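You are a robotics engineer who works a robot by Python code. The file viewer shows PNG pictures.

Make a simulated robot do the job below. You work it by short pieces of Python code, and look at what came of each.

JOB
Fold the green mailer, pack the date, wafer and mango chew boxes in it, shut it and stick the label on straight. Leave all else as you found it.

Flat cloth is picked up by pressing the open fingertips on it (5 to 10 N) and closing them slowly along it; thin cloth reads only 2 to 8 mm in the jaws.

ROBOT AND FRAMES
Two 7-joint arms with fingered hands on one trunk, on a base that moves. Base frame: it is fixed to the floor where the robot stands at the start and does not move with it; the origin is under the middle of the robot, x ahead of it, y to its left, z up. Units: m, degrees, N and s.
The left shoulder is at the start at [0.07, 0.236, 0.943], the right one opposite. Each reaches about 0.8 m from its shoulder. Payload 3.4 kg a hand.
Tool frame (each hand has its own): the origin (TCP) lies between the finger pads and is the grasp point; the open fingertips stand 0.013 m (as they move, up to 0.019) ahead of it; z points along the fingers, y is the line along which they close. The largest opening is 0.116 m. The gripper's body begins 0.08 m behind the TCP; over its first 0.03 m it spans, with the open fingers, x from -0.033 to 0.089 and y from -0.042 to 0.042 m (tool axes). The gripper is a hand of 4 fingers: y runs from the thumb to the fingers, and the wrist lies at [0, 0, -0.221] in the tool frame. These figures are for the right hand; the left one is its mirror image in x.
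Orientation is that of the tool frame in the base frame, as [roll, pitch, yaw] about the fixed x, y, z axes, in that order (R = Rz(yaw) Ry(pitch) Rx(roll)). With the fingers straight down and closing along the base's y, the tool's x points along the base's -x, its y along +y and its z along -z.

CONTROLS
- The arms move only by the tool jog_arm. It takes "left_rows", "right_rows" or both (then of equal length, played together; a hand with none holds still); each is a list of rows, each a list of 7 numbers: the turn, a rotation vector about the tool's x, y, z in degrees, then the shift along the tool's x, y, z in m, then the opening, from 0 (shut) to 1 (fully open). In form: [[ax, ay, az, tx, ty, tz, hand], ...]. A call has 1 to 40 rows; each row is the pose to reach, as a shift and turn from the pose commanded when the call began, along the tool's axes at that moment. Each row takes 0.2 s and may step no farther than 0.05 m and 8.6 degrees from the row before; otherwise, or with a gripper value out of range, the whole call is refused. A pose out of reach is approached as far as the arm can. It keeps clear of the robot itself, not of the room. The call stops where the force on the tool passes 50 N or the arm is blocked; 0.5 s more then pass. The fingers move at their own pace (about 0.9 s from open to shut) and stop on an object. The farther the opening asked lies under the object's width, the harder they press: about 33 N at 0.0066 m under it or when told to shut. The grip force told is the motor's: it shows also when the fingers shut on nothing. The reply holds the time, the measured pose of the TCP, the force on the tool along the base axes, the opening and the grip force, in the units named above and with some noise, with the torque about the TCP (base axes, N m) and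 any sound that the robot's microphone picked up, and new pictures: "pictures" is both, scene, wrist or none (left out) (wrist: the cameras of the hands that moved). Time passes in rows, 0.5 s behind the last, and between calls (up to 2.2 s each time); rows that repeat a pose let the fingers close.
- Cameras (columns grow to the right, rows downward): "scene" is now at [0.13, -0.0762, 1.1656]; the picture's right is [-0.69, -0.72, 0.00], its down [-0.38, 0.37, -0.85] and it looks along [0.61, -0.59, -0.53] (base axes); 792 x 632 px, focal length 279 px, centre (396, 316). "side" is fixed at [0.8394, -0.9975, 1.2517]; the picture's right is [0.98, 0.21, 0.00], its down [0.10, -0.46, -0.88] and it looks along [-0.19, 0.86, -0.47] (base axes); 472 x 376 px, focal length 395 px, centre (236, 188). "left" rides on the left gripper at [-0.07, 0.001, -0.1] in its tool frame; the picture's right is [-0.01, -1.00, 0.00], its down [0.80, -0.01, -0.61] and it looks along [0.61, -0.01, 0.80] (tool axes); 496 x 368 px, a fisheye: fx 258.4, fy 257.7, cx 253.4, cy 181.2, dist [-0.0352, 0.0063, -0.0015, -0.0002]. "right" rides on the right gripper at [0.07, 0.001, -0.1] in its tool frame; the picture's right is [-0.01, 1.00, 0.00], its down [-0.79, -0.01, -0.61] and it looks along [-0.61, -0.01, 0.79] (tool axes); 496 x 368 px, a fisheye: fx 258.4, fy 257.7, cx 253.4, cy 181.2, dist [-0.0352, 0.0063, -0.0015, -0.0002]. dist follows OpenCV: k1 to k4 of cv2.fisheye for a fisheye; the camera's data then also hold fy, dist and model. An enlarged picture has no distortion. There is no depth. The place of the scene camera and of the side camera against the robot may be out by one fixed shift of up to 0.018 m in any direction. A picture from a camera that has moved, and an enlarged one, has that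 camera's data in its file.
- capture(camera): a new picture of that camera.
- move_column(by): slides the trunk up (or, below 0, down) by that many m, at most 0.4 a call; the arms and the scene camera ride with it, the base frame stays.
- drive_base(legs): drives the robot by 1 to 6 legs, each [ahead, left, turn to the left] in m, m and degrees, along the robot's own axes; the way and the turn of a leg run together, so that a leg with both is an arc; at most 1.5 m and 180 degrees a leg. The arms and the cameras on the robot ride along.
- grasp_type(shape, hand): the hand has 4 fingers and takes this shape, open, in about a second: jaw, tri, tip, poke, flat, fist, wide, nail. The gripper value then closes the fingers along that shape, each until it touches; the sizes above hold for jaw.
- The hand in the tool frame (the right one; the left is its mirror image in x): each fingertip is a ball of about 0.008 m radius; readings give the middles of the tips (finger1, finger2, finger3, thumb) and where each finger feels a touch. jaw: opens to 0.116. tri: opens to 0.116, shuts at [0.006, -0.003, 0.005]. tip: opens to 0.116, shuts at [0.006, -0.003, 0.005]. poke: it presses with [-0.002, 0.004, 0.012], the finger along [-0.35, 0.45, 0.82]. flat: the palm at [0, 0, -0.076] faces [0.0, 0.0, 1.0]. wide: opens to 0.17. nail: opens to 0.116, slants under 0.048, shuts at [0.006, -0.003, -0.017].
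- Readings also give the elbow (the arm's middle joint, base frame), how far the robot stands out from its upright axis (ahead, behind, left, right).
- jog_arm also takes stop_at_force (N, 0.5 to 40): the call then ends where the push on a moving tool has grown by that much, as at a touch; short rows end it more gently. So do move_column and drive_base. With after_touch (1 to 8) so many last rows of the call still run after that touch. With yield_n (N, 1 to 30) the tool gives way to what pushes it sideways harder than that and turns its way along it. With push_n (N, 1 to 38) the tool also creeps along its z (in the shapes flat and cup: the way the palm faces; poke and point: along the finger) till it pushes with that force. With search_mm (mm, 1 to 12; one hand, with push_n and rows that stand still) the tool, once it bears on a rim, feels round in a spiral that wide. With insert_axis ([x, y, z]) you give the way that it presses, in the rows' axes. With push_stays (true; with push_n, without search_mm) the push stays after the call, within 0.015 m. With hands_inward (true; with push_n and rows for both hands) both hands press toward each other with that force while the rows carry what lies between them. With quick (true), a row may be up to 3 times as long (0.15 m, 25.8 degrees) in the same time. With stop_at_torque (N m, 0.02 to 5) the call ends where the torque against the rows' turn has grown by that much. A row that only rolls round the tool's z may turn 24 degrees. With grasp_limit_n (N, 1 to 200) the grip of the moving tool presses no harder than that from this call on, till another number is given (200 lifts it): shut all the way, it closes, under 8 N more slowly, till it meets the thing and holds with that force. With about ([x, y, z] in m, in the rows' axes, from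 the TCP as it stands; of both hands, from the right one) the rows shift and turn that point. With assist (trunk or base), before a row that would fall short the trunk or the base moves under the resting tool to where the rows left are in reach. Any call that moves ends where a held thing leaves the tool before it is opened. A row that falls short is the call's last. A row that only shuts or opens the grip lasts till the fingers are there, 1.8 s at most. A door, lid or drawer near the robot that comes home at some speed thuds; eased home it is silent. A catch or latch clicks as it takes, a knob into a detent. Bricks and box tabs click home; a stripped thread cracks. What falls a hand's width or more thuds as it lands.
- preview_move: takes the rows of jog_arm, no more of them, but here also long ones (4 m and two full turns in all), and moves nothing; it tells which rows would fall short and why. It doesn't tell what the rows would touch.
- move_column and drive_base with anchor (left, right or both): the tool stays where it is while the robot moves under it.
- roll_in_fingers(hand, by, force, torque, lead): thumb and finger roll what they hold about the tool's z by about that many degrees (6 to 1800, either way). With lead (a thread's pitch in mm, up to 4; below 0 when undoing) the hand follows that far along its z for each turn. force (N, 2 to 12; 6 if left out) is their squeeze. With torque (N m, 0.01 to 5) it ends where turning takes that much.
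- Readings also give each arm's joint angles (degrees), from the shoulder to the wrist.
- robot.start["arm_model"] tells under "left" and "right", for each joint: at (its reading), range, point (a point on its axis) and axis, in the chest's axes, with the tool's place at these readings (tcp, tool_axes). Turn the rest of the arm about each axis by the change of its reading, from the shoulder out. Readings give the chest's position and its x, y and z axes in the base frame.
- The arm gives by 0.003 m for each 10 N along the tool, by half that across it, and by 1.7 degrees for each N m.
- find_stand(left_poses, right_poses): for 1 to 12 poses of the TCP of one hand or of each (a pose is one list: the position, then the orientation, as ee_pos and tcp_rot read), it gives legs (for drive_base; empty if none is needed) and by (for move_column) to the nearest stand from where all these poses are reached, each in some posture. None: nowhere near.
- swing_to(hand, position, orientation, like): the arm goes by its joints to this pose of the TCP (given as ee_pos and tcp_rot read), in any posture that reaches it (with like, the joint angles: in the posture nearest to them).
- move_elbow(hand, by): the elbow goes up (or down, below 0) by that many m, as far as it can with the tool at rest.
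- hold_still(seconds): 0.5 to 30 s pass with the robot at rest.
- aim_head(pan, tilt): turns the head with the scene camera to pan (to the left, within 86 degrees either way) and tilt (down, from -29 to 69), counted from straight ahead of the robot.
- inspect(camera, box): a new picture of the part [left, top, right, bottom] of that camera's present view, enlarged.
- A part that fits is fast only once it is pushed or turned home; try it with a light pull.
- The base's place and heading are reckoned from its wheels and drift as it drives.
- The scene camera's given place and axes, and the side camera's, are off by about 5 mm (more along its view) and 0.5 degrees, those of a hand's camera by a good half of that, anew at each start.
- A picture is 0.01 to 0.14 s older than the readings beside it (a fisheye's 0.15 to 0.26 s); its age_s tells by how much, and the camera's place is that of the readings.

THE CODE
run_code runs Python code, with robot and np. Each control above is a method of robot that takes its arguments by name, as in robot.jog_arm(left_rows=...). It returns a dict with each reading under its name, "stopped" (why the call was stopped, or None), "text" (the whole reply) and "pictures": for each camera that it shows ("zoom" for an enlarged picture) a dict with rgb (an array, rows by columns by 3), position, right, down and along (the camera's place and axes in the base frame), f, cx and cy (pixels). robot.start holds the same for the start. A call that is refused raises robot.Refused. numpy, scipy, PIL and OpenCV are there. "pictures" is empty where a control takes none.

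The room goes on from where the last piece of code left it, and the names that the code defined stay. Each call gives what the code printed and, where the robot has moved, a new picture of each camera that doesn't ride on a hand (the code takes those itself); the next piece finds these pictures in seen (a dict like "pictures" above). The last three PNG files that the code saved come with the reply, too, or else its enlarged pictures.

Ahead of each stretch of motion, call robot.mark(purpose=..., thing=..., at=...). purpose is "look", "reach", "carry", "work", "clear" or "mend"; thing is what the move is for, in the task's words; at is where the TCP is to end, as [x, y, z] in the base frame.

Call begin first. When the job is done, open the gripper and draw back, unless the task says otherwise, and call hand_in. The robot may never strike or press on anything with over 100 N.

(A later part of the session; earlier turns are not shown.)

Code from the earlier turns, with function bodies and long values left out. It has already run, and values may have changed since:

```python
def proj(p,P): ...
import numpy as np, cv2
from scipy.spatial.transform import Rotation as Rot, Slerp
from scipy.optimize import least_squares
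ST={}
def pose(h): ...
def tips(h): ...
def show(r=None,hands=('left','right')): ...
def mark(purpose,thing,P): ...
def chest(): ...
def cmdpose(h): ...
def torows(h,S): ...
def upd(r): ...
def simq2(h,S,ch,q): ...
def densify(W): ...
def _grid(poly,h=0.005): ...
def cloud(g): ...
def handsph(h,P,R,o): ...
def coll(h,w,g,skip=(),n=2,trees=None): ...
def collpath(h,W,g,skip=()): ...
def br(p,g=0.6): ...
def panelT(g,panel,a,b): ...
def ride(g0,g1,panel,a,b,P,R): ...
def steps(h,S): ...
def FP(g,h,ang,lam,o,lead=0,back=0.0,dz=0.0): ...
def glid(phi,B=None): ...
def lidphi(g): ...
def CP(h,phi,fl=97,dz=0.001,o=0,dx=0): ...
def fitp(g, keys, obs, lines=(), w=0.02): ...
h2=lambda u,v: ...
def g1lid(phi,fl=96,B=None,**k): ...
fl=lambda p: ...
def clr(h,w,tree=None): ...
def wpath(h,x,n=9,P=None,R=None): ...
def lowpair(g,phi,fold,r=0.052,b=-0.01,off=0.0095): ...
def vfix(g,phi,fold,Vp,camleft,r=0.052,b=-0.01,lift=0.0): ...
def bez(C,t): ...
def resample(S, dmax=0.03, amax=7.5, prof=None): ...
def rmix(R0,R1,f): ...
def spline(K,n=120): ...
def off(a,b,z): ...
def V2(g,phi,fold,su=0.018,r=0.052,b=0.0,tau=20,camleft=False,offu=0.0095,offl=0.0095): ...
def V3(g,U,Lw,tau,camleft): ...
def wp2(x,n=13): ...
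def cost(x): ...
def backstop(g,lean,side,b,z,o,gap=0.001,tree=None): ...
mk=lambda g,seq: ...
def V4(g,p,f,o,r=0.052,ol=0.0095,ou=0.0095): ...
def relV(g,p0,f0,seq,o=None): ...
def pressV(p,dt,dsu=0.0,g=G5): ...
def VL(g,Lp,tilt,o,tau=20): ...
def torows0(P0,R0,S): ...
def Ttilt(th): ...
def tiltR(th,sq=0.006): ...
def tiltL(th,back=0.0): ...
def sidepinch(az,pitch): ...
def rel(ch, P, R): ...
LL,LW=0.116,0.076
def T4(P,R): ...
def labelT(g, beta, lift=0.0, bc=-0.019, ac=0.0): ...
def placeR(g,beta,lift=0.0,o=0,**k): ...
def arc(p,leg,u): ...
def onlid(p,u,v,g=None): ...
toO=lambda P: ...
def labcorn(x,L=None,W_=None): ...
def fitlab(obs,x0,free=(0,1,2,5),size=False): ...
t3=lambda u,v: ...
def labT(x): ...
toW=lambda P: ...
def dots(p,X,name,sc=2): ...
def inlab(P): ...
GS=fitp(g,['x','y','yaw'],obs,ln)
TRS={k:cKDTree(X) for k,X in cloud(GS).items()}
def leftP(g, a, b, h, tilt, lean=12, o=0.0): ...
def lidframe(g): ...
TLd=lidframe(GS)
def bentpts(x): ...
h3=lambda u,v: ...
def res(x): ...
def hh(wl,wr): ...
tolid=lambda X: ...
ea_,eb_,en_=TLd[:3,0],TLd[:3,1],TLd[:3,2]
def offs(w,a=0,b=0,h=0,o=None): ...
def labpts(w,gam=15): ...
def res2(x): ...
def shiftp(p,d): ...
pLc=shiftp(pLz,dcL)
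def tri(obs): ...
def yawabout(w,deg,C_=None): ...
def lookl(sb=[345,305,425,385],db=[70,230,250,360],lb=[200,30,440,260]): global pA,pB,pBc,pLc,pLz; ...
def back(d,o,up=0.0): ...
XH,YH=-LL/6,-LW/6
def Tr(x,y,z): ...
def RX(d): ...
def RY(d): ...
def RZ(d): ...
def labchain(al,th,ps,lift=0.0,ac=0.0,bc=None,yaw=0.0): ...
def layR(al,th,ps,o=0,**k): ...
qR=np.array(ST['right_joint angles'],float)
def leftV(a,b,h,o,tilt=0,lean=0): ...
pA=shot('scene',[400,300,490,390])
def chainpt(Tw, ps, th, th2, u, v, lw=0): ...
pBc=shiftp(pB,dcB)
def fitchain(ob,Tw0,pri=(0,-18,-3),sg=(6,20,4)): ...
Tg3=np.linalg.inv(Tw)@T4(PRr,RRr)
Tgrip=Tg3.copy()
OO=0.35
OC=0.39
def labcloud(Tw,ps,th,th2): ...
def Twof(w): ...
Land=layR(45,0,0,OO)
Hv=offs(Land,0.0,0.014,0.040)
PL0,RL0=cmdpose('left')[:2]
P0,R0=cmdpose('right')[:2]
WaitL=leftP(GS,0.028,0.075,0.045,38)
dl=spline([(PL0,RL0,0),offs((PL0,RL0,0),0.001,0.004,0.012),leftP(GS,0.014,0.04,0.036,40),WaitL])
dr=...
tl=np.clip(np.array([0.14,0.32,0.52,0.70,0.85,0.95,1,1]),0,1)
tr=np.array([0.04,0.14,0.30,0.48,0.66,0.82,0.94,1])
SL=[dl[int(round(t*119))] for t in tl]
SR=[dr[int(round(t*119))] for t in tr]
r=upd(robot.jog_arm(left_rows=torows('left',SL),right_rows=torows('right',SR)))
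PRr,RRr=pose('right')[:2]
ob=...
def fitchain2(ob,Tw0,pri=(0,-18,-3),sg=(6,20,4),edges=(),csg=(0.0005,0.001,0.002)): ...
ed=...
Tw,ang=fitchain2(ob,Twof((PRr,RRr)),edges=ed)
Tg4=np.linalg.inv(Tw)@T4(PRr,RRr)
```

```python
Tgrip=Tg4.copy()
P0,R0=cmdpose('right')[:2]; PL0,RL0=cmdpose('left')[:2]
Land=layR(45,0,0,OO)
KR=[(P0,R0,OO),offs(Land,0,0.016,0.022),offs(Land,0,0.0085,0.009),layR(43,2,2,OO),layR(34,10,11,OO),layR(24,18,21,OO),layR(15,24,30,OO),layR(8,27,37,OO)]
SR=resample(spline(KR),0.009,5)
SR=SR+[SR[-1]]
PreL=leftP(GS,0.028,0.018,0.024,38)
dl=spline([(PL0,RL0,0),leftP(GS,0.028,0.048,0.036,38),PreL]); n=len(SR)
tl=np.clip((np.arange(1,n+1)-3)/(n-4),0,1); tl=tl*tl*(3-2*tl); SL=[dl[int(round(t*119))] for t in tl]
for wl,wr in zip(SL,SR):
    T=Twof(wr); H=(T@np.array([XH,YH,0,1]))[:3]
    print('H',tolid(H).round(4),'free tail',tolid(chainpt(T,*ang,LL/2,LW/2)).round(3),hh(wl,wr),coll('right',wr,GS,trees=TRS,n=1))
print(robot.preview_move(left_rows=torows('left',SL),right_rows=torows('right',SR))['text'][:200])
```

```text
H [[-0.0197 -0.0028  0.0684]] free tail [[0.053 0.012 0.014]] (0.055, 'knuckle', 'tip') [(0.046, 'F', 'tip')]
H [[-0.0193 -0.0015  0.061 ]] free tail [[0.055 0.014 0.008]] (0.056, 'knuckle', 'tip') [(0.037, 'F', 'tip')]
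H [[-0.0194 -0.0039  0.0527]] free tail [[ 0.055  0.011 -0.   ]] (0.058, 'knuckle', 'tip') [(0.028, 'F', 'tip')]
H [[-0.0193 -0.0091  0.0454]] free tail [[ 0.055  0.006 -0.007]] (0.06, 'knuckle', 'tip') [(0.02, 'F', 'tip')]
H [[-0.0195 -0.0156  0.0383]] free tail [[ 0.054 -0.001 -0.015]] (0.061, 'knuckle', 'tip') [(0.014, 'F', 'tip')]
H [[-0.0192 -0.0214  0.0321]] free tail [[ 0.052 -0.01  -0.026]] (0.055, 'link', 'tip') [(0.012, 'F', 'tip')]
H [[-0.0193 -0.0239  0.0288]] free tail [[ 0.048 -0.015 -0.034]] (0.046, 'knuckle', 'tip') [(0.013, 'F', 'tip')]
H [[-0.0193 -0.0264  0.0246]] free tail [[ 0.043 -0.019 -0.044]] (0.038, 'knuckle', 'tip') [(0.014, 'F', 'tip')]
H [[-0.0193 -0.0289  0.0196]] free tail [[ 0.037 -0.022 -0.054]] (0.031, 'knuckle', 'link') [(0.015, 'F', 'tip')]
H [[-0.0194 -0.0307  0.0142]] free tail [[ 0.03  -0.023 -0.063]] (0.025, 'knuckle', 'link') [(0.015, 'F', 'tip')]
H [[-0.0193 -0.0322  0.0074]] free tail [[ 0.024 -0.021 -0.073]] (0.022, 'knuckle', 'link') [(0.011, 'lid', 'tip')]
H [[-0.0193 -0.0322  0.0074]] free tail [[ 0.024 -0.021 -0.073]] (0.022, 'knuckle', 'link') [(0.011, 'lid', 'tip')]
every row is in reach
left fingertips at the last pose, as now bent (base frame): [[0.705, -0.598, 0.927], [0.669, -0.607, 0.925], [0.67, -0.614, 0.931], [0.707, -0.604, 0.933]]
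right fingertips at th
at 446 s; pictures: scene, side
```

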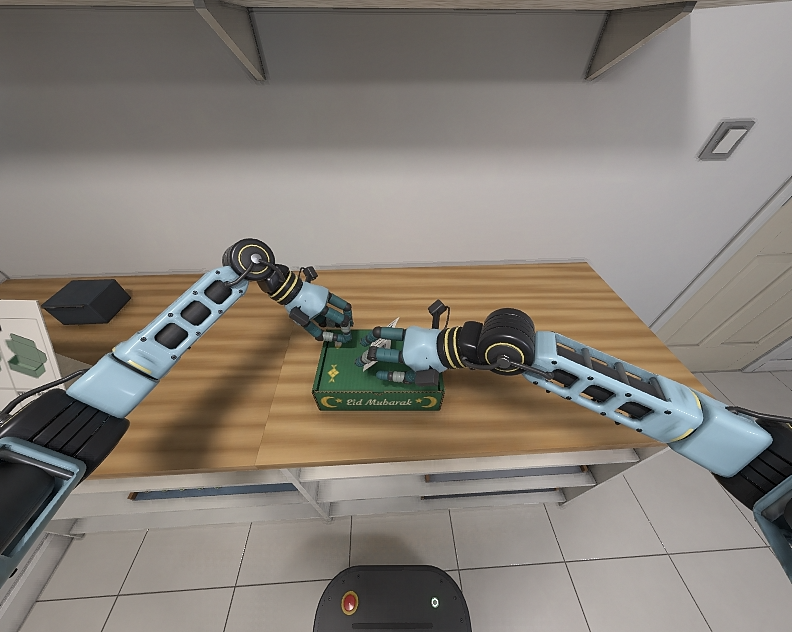

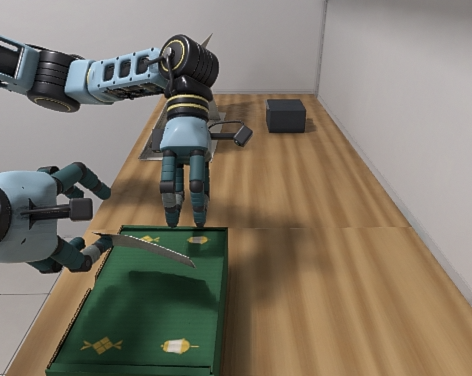

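```python
KR=[(P0,R0,OO),offs(Land,0,0.021,0.021),offs(Land,0,0.011,0.009),layR(43,2,2,OO),layR(34,10,11,OO),layR(24,18,21,OO),layR(15,24,30,OO),layR(8,27,37,OO)]
SR=resample(spline(KR),0.009,5); SR=SR+[SR[-1]]; n=len(SR)
tl=np.clip((np.arange(1,n+1)-3)/(n-4),0,1); tl=tl*tl*(3-2*tl); SL=[dl[int(round(t*119))] for t in tl]
print(n,min(hh(a,b)[0] for a,b in zip(SL,SR)))
mark('mend','label',SR[-1][0])
r=upd(robot.jog_arm(left_rows=torows('left',SL),right_rows=torows('right',SR))); show(r)
print(ST['right_fingertips'])
lookl(sb=[345,305,425,385],db=[70,230,250,360],lb=[200,30,440,260])
PRr,RRr=pose('right')[:2]
for u,v in [(-LL/2,-LW/2),(-LL/2,LW/2),(XH,LW/2),(LL/2,LW/2),(LL/2,-LW/2)]:
    X=chainpt(Twof((PRr,RRr)),37,27,0,u,v); print(tolid(X).round(4),(2*proj(pA,X)).round(0),(2*proj(pBc,X)).round(0),(2*proj(pLc,X)).round(0))
```

```text
13 0.022
t 449.1 stopped: None
L P [ 0.5221 -0.7507  0.9307] z [ 0.02 -0.62 -0.79] y [ 0.03  0.79 -0.62] F [ 0.6  0.1 -0.2] op 0.0002 g 27.6 q [51, 27, -49, 81, -99, 77, -53] elb [ 0.26 -0.45  1.06]
R P [ 0.4379 -0.7859  0.945 ] z [ 0.05  0.79 -0.61] y [-0.24 -0.58 -0.78] F [-0.3 -0.4  0.1] op 0.0404 g 0.1 q [49, 42, -62, 104, -86, 53, -32] elb [ 0.22 -1.19  1.07]
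   | right_touch: [[0.0183, 0.0213, 0.0051], -, -, -]
   | left joints allow a turn about the tool's z of: [110.0, -230.0]
   | right joints allow a turn about the tool's z of: [200.0, -140.0]
[[0.0189, 0.0288, 0.0043], [-0.0191, 0.0286, 0.0052], [-0.0187, -0.0284, 0.005], [0.0194, -0.0283, 0.0047]]
[[-0.0464 -0.0479  0.0426]] [[1073.  947.]] [[171. 318.]] [[405. 826.]]
[[-0.0537  0.0204  0.0193]] [[ 529. 1098.]] [[253. 203.]] [[132. 923.]]
[[-0.0193  0.0182  0.002 ]] [[571. 943.]] [[396. 263.]] [[ 91. 771.]]
[[0.0581 0.0187 0.002 ]] [[599. 496.]] [[702. 263.]] [[ 57. 420.]]
[[ 0.0585 -0.0566  0.0125]] [[1115.  448.]] [[661. 455.]] [[414. 357.]]
at 449 s; pictures: scene, side, a.png, b.png, c.png
```

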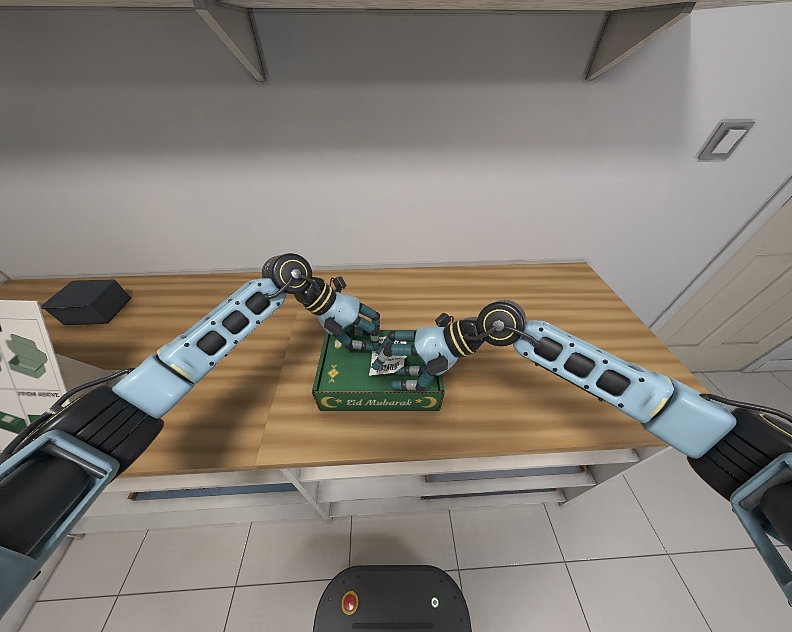

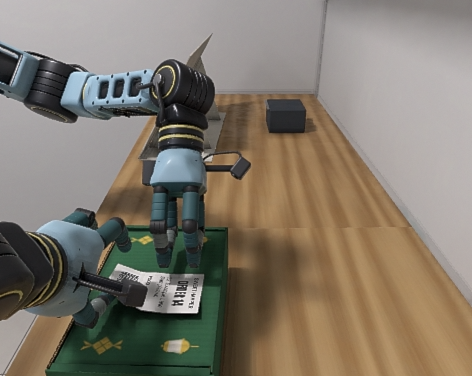

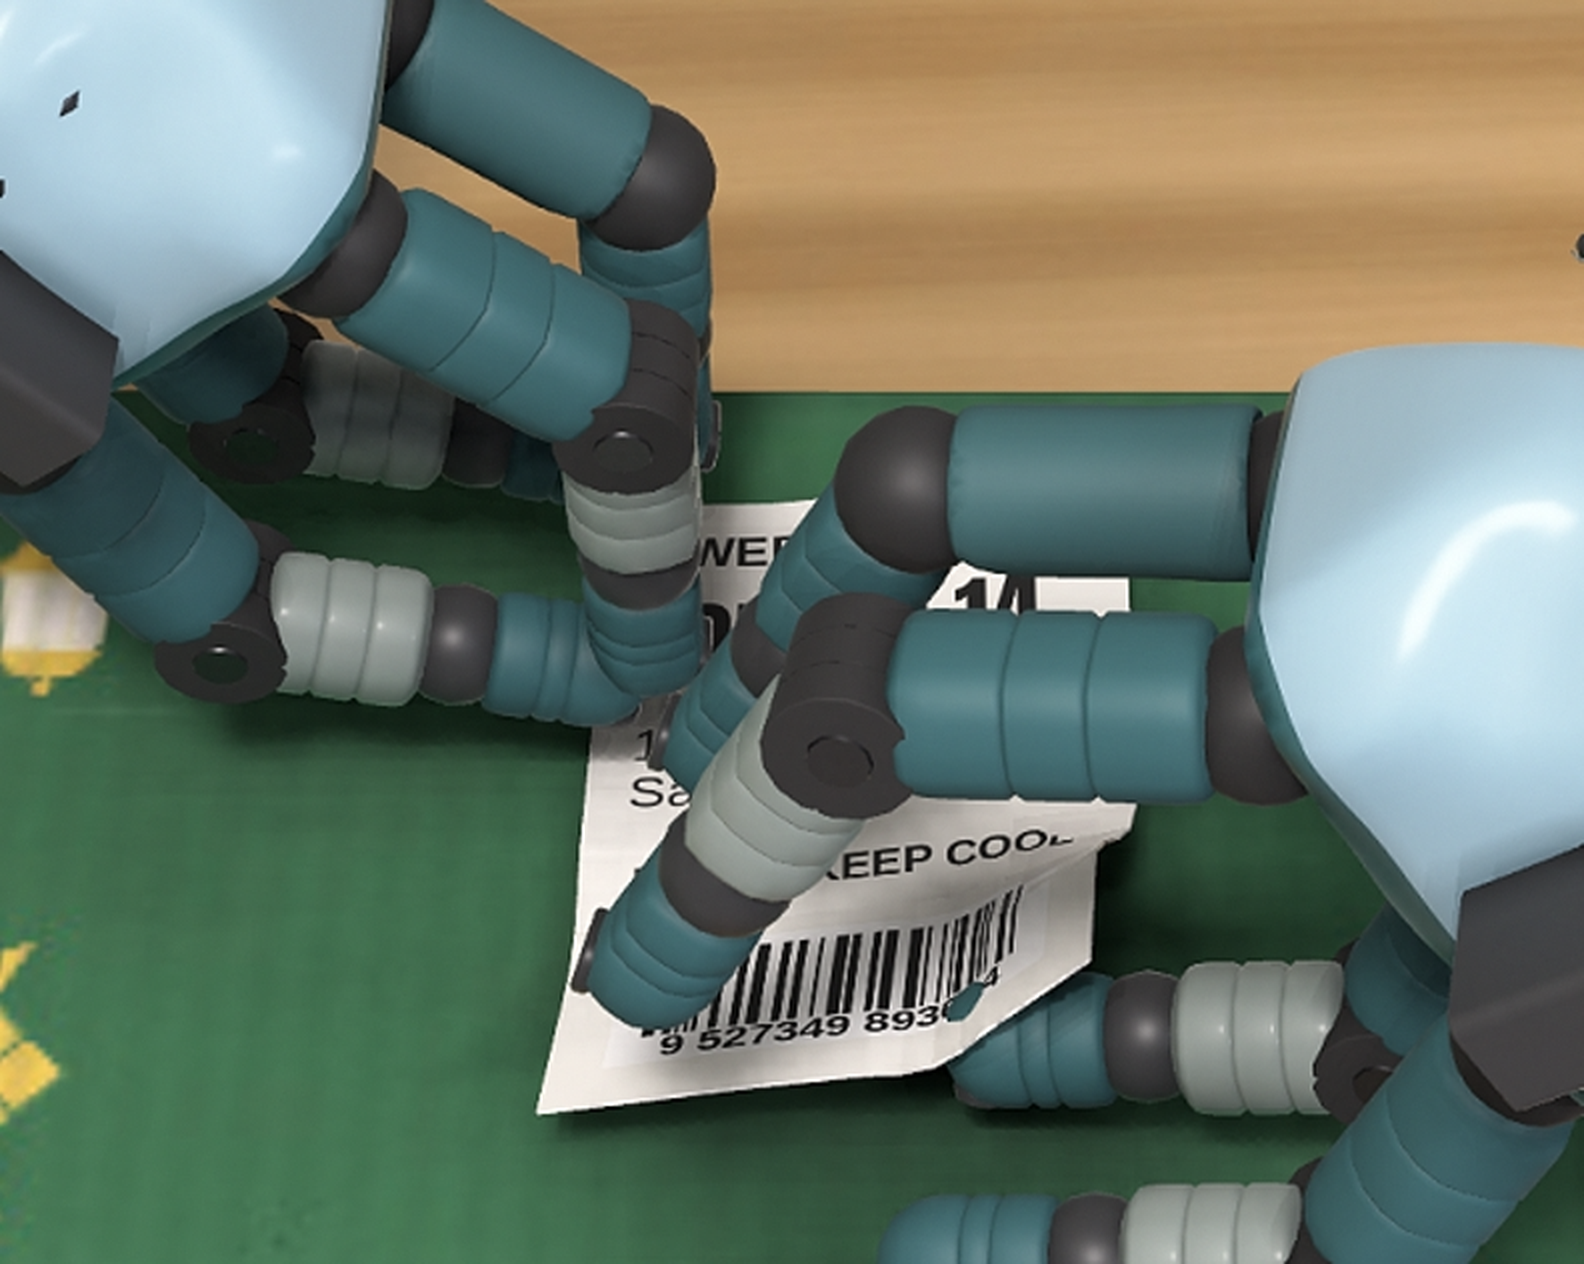

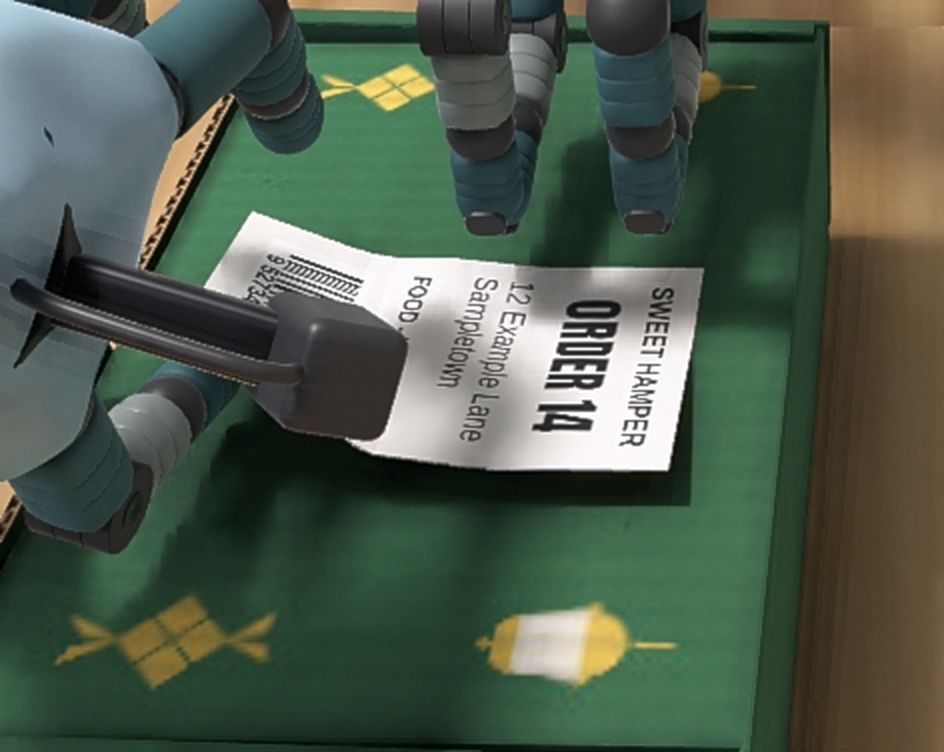

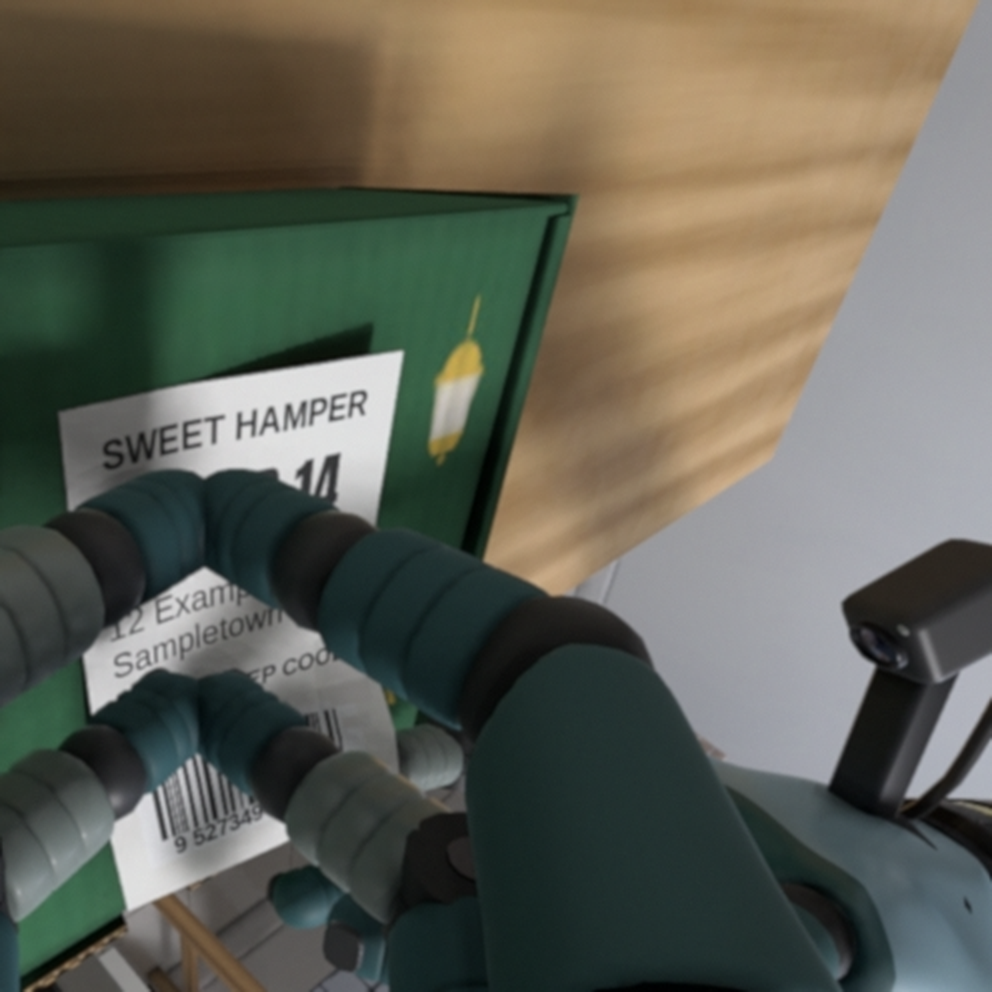

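```python
print('scene lm',onlid(pA,*h2(40,695))[1].round(4),onlid(pA,*h2(730,392))[1].round(4),onlid(pA,*h2(1280,393))[1].round(4))
print('tail-left',tri([(pBc,h2(704,268)),(pLc,h2(59,411))]),'tail-right',tri([(pBc,h2(668,470)),(pLc,h2(404,350))]),'front-left',tri([(pA,h2(537,1114)),(pBc,h2(253,211)),(pLc,h2(126,909))]))
ob=[(pA,0,(-LL/2,LW/2),h2(537,1114)),(pA,0,(-LL/2,-LW/2),h2(1091,962)),(pBc,1,(-LL/2,LW/2),h2(253,211)),(pBc,1,(LL/2,-LW/2),h2(668,470)),(pBc,1,(LL/2,LW/2),h2(704,268)),(pLc,2,(LL/2,LW/2),h2(59,411)),(pLc,2,(LL/2,-LW/2),h2(404,350)),(pLc,2,(-LL/2,LW/2),h2(126,909))]
e=1e-4
ed=[(pA,0,(XH+e,LW/2),(-XH-e,LW/2),h2(590,732)),(pA,0,(XH+e,LW/2),(-XH-e,LW/2),h2(579,890)),(pA,0,(-XH+e,-LW/2),(LL/2,-LW/2),h2(1129,585)),(pA,0,(-XH+e,-LW/2),(LL/2,-LW/2),h2(1130,607)),(pA,0,(LL/2,LW/2),(LL/2,-LW/2),h2(760,502)),(pBc,1,(XH+e,LW/2),(-XH-e,LW/2),h2(420,260)),(pBc,1,(XH+e,LW/2),(-XH-e,LW/2),h2(520,266)),(pBc,1,(XH+e,-LW/2),(-XH-e,-LW/2),h2(380,456)),(pBc,1,(XH+e,-LW/2),(-XH-e,-LW/2),h2(480,468))]
Tw,ang=fitchain2(ob,Twof((PRr,RRr)),pri=(37,24,3),sg=(8,10,8),edges=ed,csg=(0.001,0.001,0.002))
for u,v in [(-LL/2,LW/2),(XH,LW/2),(-XH,LW/2),(LL/2,LW/2),(LL/2,-LW/2),(-XH,-LW/2),(XH+e,-LW/2),(XH,YH)]: print((round(u,3),round(v,3)),tolid(chainpt(Tw,*ang,u,v)).round(4))
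xw=TLd[:3,:3].T@Tw[:3,0]; print('wing hinge axis',xw.round(3),'yaw',np.degrees(np.arctan2(xw[1],xw[0])).round(2))
Tg5=np.linalg.inv(Tw)@T4(PRr,RRr); print(Tg5.round(4))
```

```text
scene lm [0.0233 0.0958] [0.0797 0.0003] [ 0.0797 -0.0824]
tail-left (array([0.0588, 0.0177, 0.0011]), [0.0002, 0.0002]) tail-right (array([ 0.0595, -0.0575,  0.0092]), [0.0004, 0.0004]) front-left (array([-0.0538,  0.0198,  0.0161]), [0.0003, 0.0009, 0.0008])
[ 0.0011 -0.0014  0.0008 -0.2906 -3.5093 -2.3605 38.0036 18.7535  3.6431  0.0004  0.0002  0.0003 -0.0004 -0.0005 -0.0005  0.0003  0.001   0.0015] [ 1.   0.  -2.4  2.7 -0.3 -1.4 -1.2 -1.6  1.5  1.4 -1.4 -0.7 -1.6 -0.2  3.1  1.  -1.3 -0.7  0.2  0.2  3.1 -1.  -1.  -1.7  1.7  0.1 -0.5  0.1  0.4  0.2  0.3 -0.4 -0.5 -0.5  0.2  0.5  0.8]
sd [0.0009 0.001  0.0009 1.2179 0.5959 0.475  1.3082 1.5619 1.5295]
(-0.058, 0.038) [[-0.0543  0.0193  0.0173]]
(-0.019, 0.038) [[-0.0186  0.0176  0.0025]]
(0.019, 0.038) [[ 0.02    0.0175 -0.0001]]
(0.058, 0.038) [[ 0.0586  0.0176 -0.0004]]
(0.058, -0.038) [[ 0.059  -0.0578  0.0091]]
(0.019, -0.038) [[ 0.0203 -0.0579  0.0094]]
(-0.019, -0.038) [[-0.0181 -0.0578  0.012 ]]
(-0.019, -0.013) [[-0.0184 -0.0326  0.0089]]
wing hinge axis [ 0.922 -0.044 -0.383] yaw -2.73
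[[ 0.9719  0.0831  0.2202 -0.0705]
 [-0.2309  0.1543  0.9607 -0.0228]
 [ 0.0459 -0.9845  0.1691  0.021 ]
 [ 0.      0.      0.      1.    ]]
at 449 s; pictures: none, as the robot has not moved
```

```python
print(tolid(tips('right')).round(4)); print(tolid(tips('left')).round(4))
P0,R0=cmdpose('right')[:2]; PL0,RL0=cmdpose('left')[:2]
Tgrip=np.linalg.inv(labchain(7.3,22,38,lift=0.0012,ac=0.0008,bc=-0.0203)[2])@T4(P0,R0)
kw=dict(ac=0.0008,bc=-0.0203)
SR=[layR(5.0,23.2,40,OO,lift=0.0009,**kw),layR(2.5,24.4,42,OO,lift=0.0006,**kw),layR(0.8,25,43.5,OO,lift=0.0004,**kw)]; SR+=[SR[-1]]
f1=np.array(ST['right_fingertips'])
print('finger1/2 at end',tolid(SR[-1][0]+f1[:2]@SR[-1][1].T).round(4),coll('right',SR[-1],GS,trees=TRS))
tl_=tolid(tips('left')); out=tl_[:2].mean(0); wl=(PL0,RL0,0)
da,db,dh=0.0275-out[0],0.003-out[1],0.0125-out[2]; print(da,db,dh)
SL=[offs(wl,da*f,db*g,dh*f) for f,g in((0.25,0.35),(0.55,0.7),(0.85,0.95),(1,1))]
print([hh(a,b) for a,b in zip(SL,SR)])
mark('mend','label',SR[-1][0])
r=upd(robot.jog_arm(left_rows=torows('left',SL),right_rows=torows('right',SR))); show(r)
print(tolid(tips('right')).round(4)); print(tolid(tips('left')).round(4))
lookl(sb=[345,305,425,385],db=[70,230,250,360],lb=[200,30,440,260])
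```

```text
[[-0.0459 -0.0396  0.0204]
 [-0.0825 -0.0321  0.0272]
 [-0.0675  0.0011  0.071 ]
 [-0.0307 -0.0058  0.0639]]
[[0.0453 0.0137 0.0262]
 [0.0068 0.0139 0.0263]
 [0.0075 0.0065 0.0319]
 [0.0454 0.0076 0.0321]]
finger1/2 at end [[-0.0449 -0.0412  0.0151]
 [-0.0813 -0.0352  0.0241]] [(0.007, 'lid', 'tip'), (0.011, 'F', 'tip')]
0.0014075638849067248 -0.010788042822205222 -0.013785482599944127
[(0.017, 'knuckle', 'link'), (0.015, 'knuckle', 'link'), (0.014, 'knuckle', 'link'), (0.015, 'knuckle', 'link')]
t 450.3 stopped: None
L P [ 0.525  -0.761   0.9169] z [ 0.02 -0.62 -0.79] y [ 0.02  0.79 -0.62] F [ 0.8  0.4 -0.3] op 0.0002 g 28.0 q [51, 25, -50, 78, -100, 76, -54] elb [ 0.26 -0.45  1.06]
R P [ 0.439  -0.7888  0.9399] z [-0.01  0.81 -0.59] y [-0.26 -0.57 -0.78] F [ 0.7 -0.2 -0.4] op 0.0395 g 0.1 q [48, 41, -61, 100, -80, 55, -37] elb [ 0.22 -1.18  1.06]
   | right_touch: [[0.0189, 0.0208, 0.0054], -, -, -]
   | left joints allow a turn about the tool's z of: [110.0, -230.0]
   | right joints allow a turn about the tool's z of: [210.0, -130.0]
[[-0.0452 -0.0404  0.0139]
 [-0.0823 -0.0352  0.0232]
 [-0.066  -0.0028  0.0671]
 [-0.0295 -0.0084  0.0579]]
[[ 0.0479  0.0034  0.0122]
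 [ 0.0094  0.0036  0.0126]
 [ 0.0101 -0.0038  0.0181]
 [ 0.048  -0.0027  0.0181]]
at 450 s; pictures: scene, side, a.png, b.png, c.png
```

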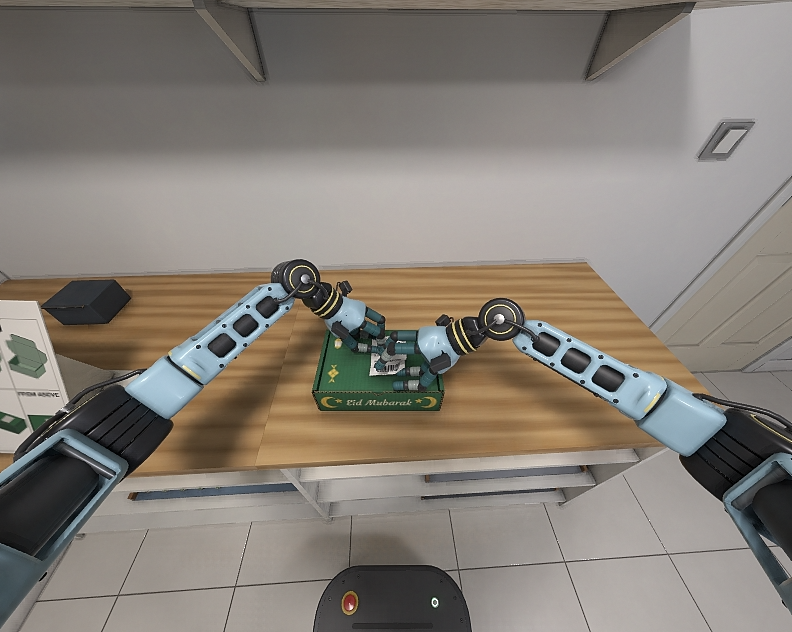

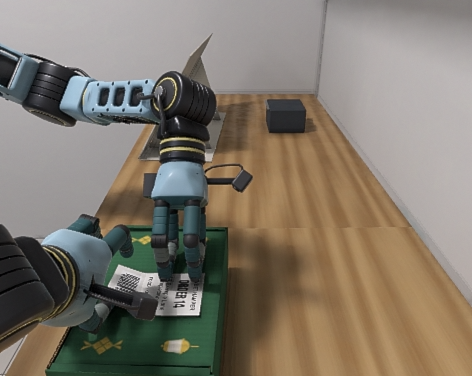

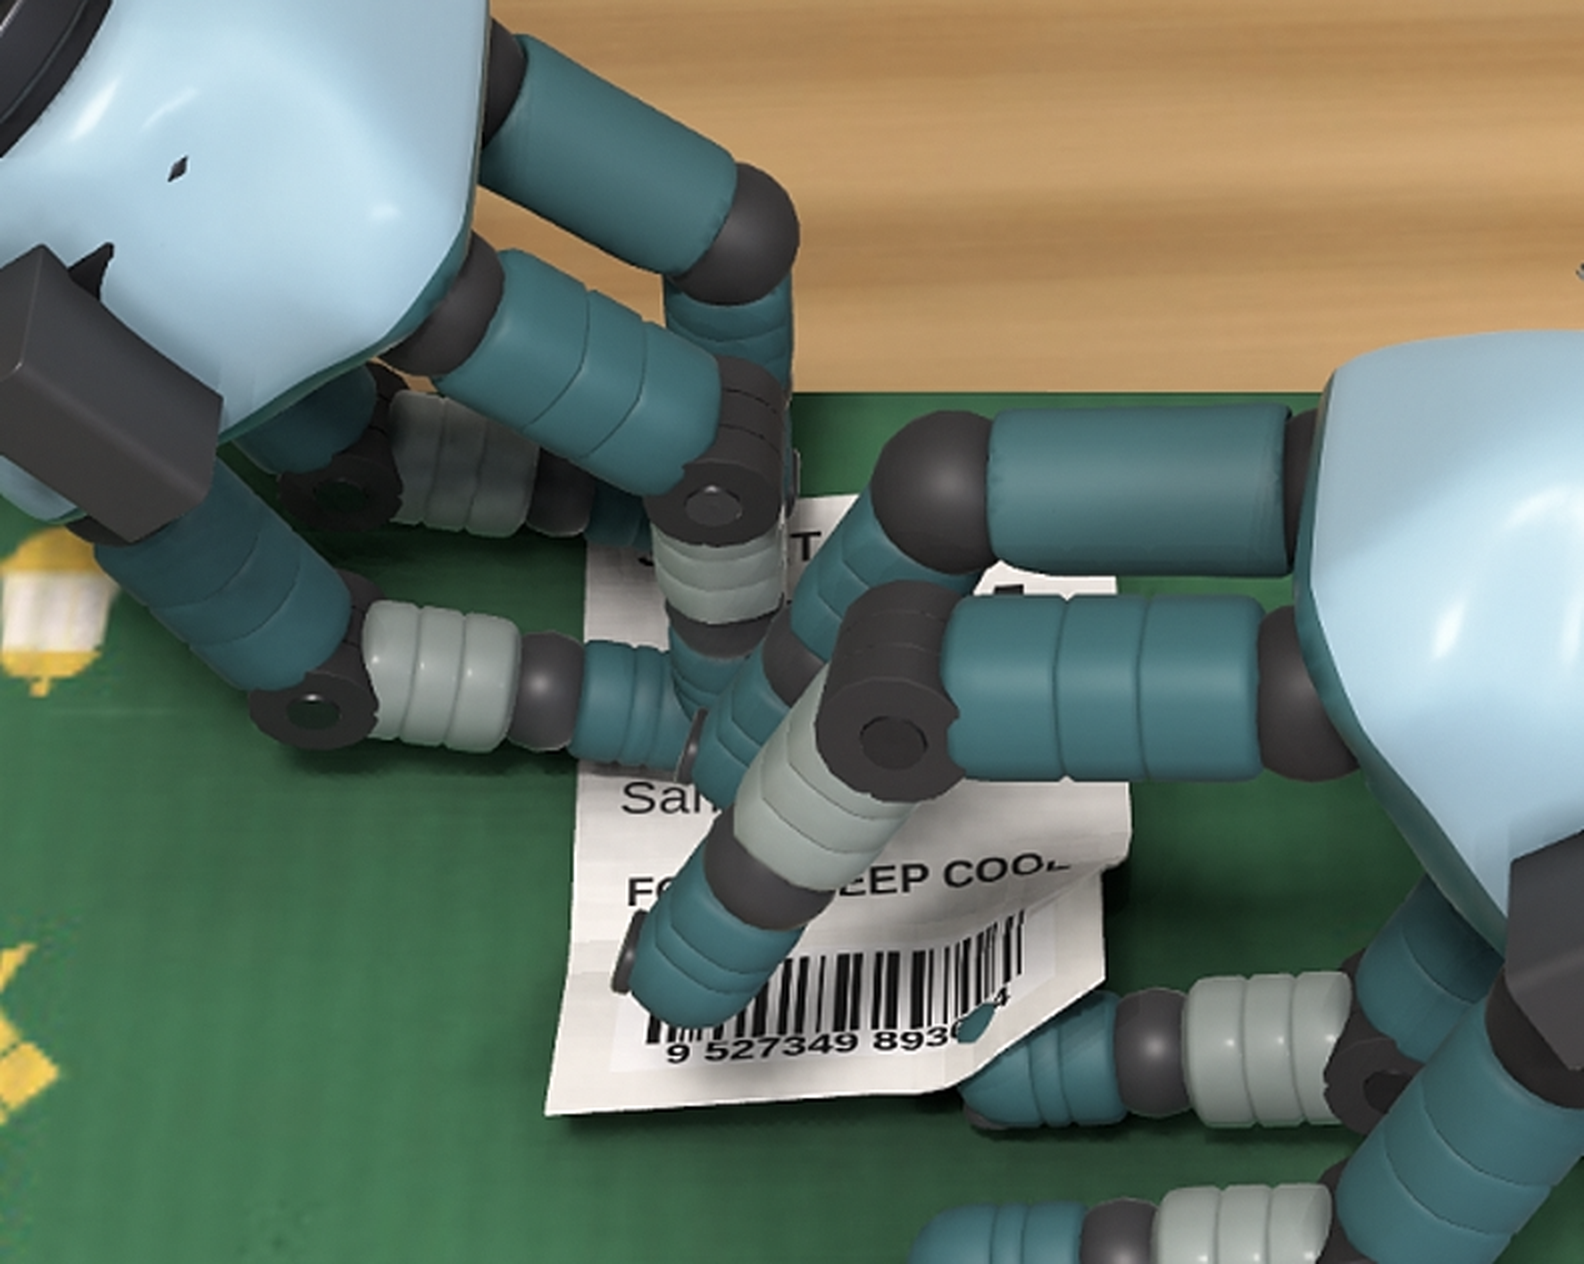

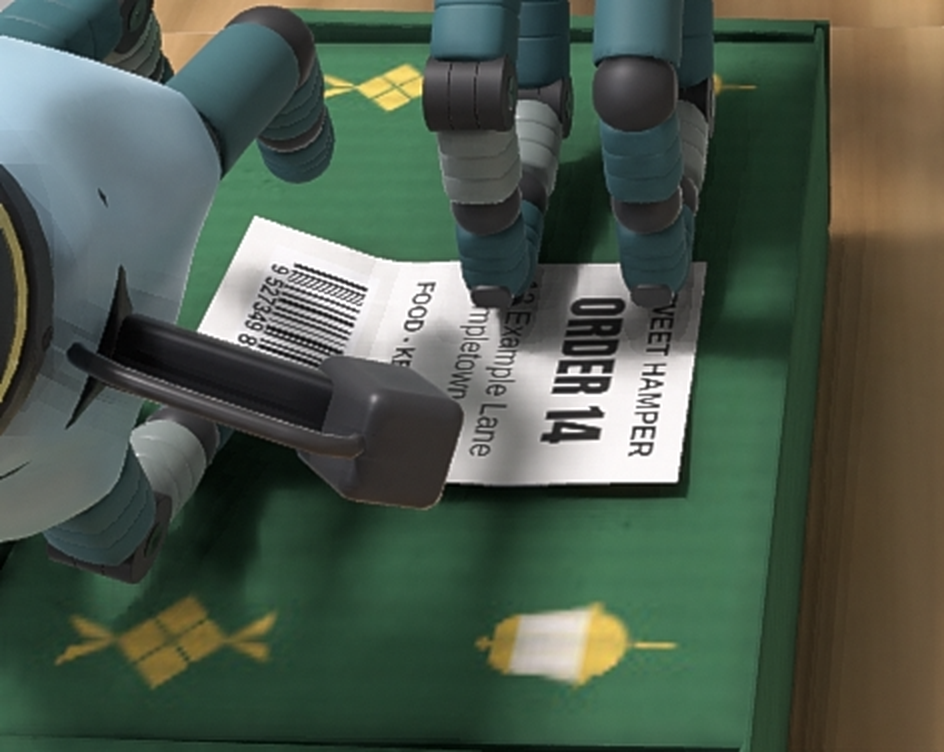

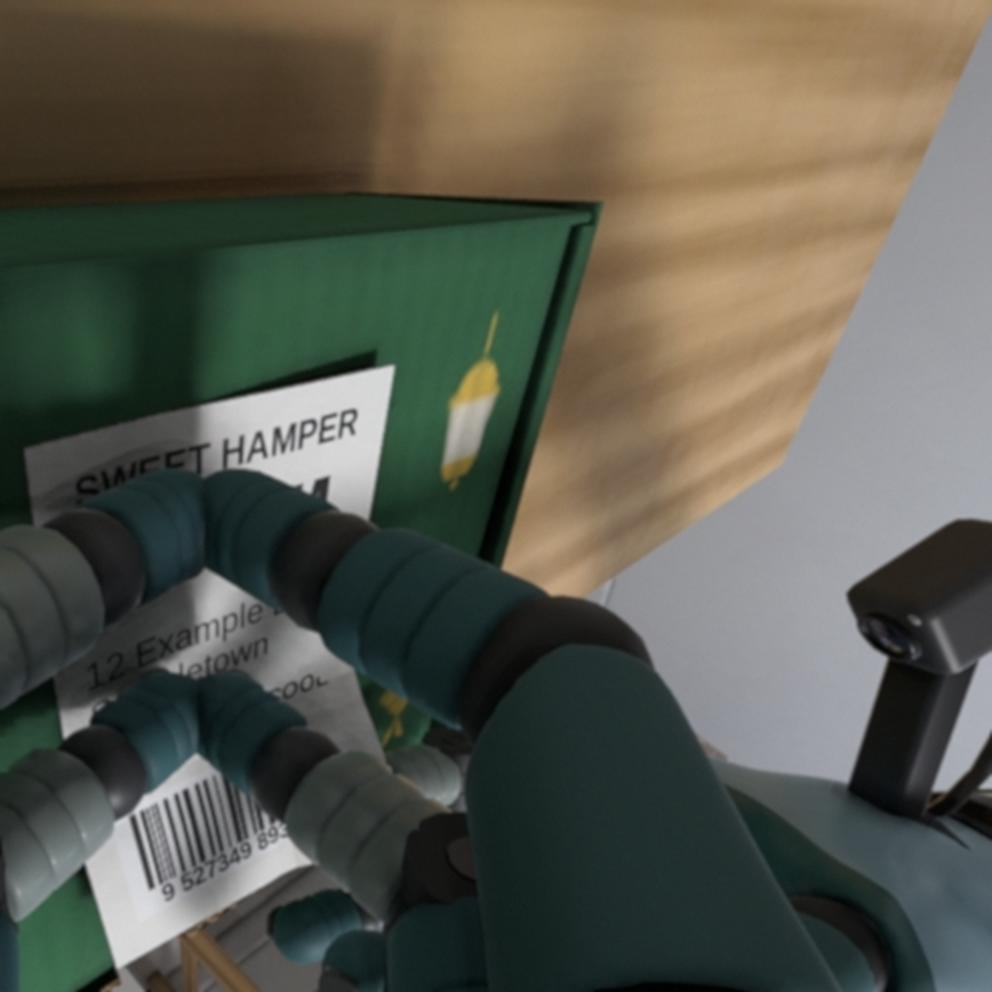

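```python
for nm,p,uvs in (('scene left edge',pA,[(585,560),(583,630),(577,790),(571,900)]),('scene right edge',pA,[(1115,580),(1130,790)]),('scene tail',pA,[(800,498),(850,495)]),('side left edge',pBc,[(405,263),(590,264),(706,262)]),('side right',pBc,[(460,483),(678,482)])):
    print(nm,[onlid(p,*h2(*uv))[1].round(4) for uv in uvs])
print('tail-left',tri([(pBc,h2(706,262)),(pLc,h2(25,446))]),'tail-right',tri([(pBc,h2(678,482)),(pLc,h2(395,365))]))
```

```text
scene left edge [array([0.0478, 0.0201]), array([0.0351, 0.0197]), array([0.0073, 0.019 ]), array([-0.0109,  0.0187])]
scene right edge [array([ 0.0443, -0.0567]), array([ 0.0074, -0.0578])]
scene tail [array([ 0.0594, -0.0108]), array([ 0.06  , -0.0181])]
side left edge [array([-0.0179,  0.0207]), array([0.0293, 0.0205]), array([0.0586, 0.0214])]
side right [array([ 0.0123, -0.053 ]), array([ 0.0607, -0.0521])]
tail-left (array([0.0602, 0.0204, 0.0002]), [0.0015, 0.0015]) tail-right (array([ 0.0613, -0.055 ,  0.0029]), [0.0, 0.0])
at 450 s; pictures: none, as the robot has not moved
```

```python
wl=(*cmdpose('left')[:2],0); wr=(*cmdpose('right')[:2],OO)
Cl=(TLd@np.array([0.0,-0.02,0,1]))[:3]
wr2=offs(yawabout(wr,-0.85,Cl),0,0,-0.0008)
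hs=[0.0005,0.0012,0.0022,0.0036,0.0054,0.0072,0.009,0.0106,0.012,0.0132]
SL=[offs(wl,0,0,-h) for h in hs]; SR=[wr2]*len(SL)
mark('work','label',SL[-3][0])
r=upd(robot.jog_arm(left_rows=torows('left',SL),right_rows=torows('right',SR),stop_at_force=13)); show(r)
print(tolid(tips('right')).round(4)); print(tolid(tips('left')).round(4)); print([l for l in r['text'].split('\n') if 'force' in l or 'touch' in l or 'heard' in l])
lookl(sb=[345,305,425,385],db=[70,230,250,360],lb=[200,30,440,260])
```

```text
t 452.8 stopped: stopped in row 10 (left hand): the force on the tool changed by as much as was asked; the commanded pose now lies on the row's line, as far along as the tool got
L P [ 0.524  -0.76    0.9131] z [ 0.02 -0.62 -0.79] y [ 0.02  0.79 -0.62] F [ 0.6 -0.1  2.8] op 0.0002 g 28.2 q [51, 24, -50, 78, -100, 75, -55] elb [ 0.27 -0.46  1.05]
R P [ 0.4394 -0.7877  0.9401] z [ 0.    0.81 -0.59] y [-0.27 -0.57 -0.78] F [-0.2  0.3 -0.1] op 0.0395 g 0.0 q [48, 41, -61, 100, -80, 55, -36] elb [ 0.22 -1.18  1.07]
   | right_touch: [[0.0182, 0.0215, 0.0073], -, -, -]
   | left joints allow a turn about the tool's z of: [110.0, -230.0]
   | right joints allow a turn about the tool's z of: [210.0, -130.0]
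   | stopped in row 10 (left hand): the force on the tool changed by as much as was asked; the commanded pose now lies on the row's line, as far along as the tool got
[[-0.0457 -0.0403  0.014 ]
 [-0.0821 -0.0338  0.0234]
 [-0.0653 -0.0016  0.0673]
 [-0.0289 -0.0075  0.058 ]]
[[ 0.0479  0.004   0.0091]
 [ 0.0094  0.0055  0.009 ]
 [ 0.009  -0.0029  0.0143]
 [ 0.0468 -0.0024  0.0147]]
['left_ft_force: [0.6, 0.0, 2.8]', 'left_grip_force: 28.2', 'right_ft_force: [-0.3, 0.2, -0.1]', 'right_grip_force: 0.0', 'right_touch: [[0.0182, 0.0215, 0.0073], -, -, -]', "stopped in row 10 (left hand): the force on the tool changed by as much as was asked; the commanded pose now lies on the row's line, as far along as the tool got"]
at 453 s; pictures: scene, side, a.png, b.png, c.png
```

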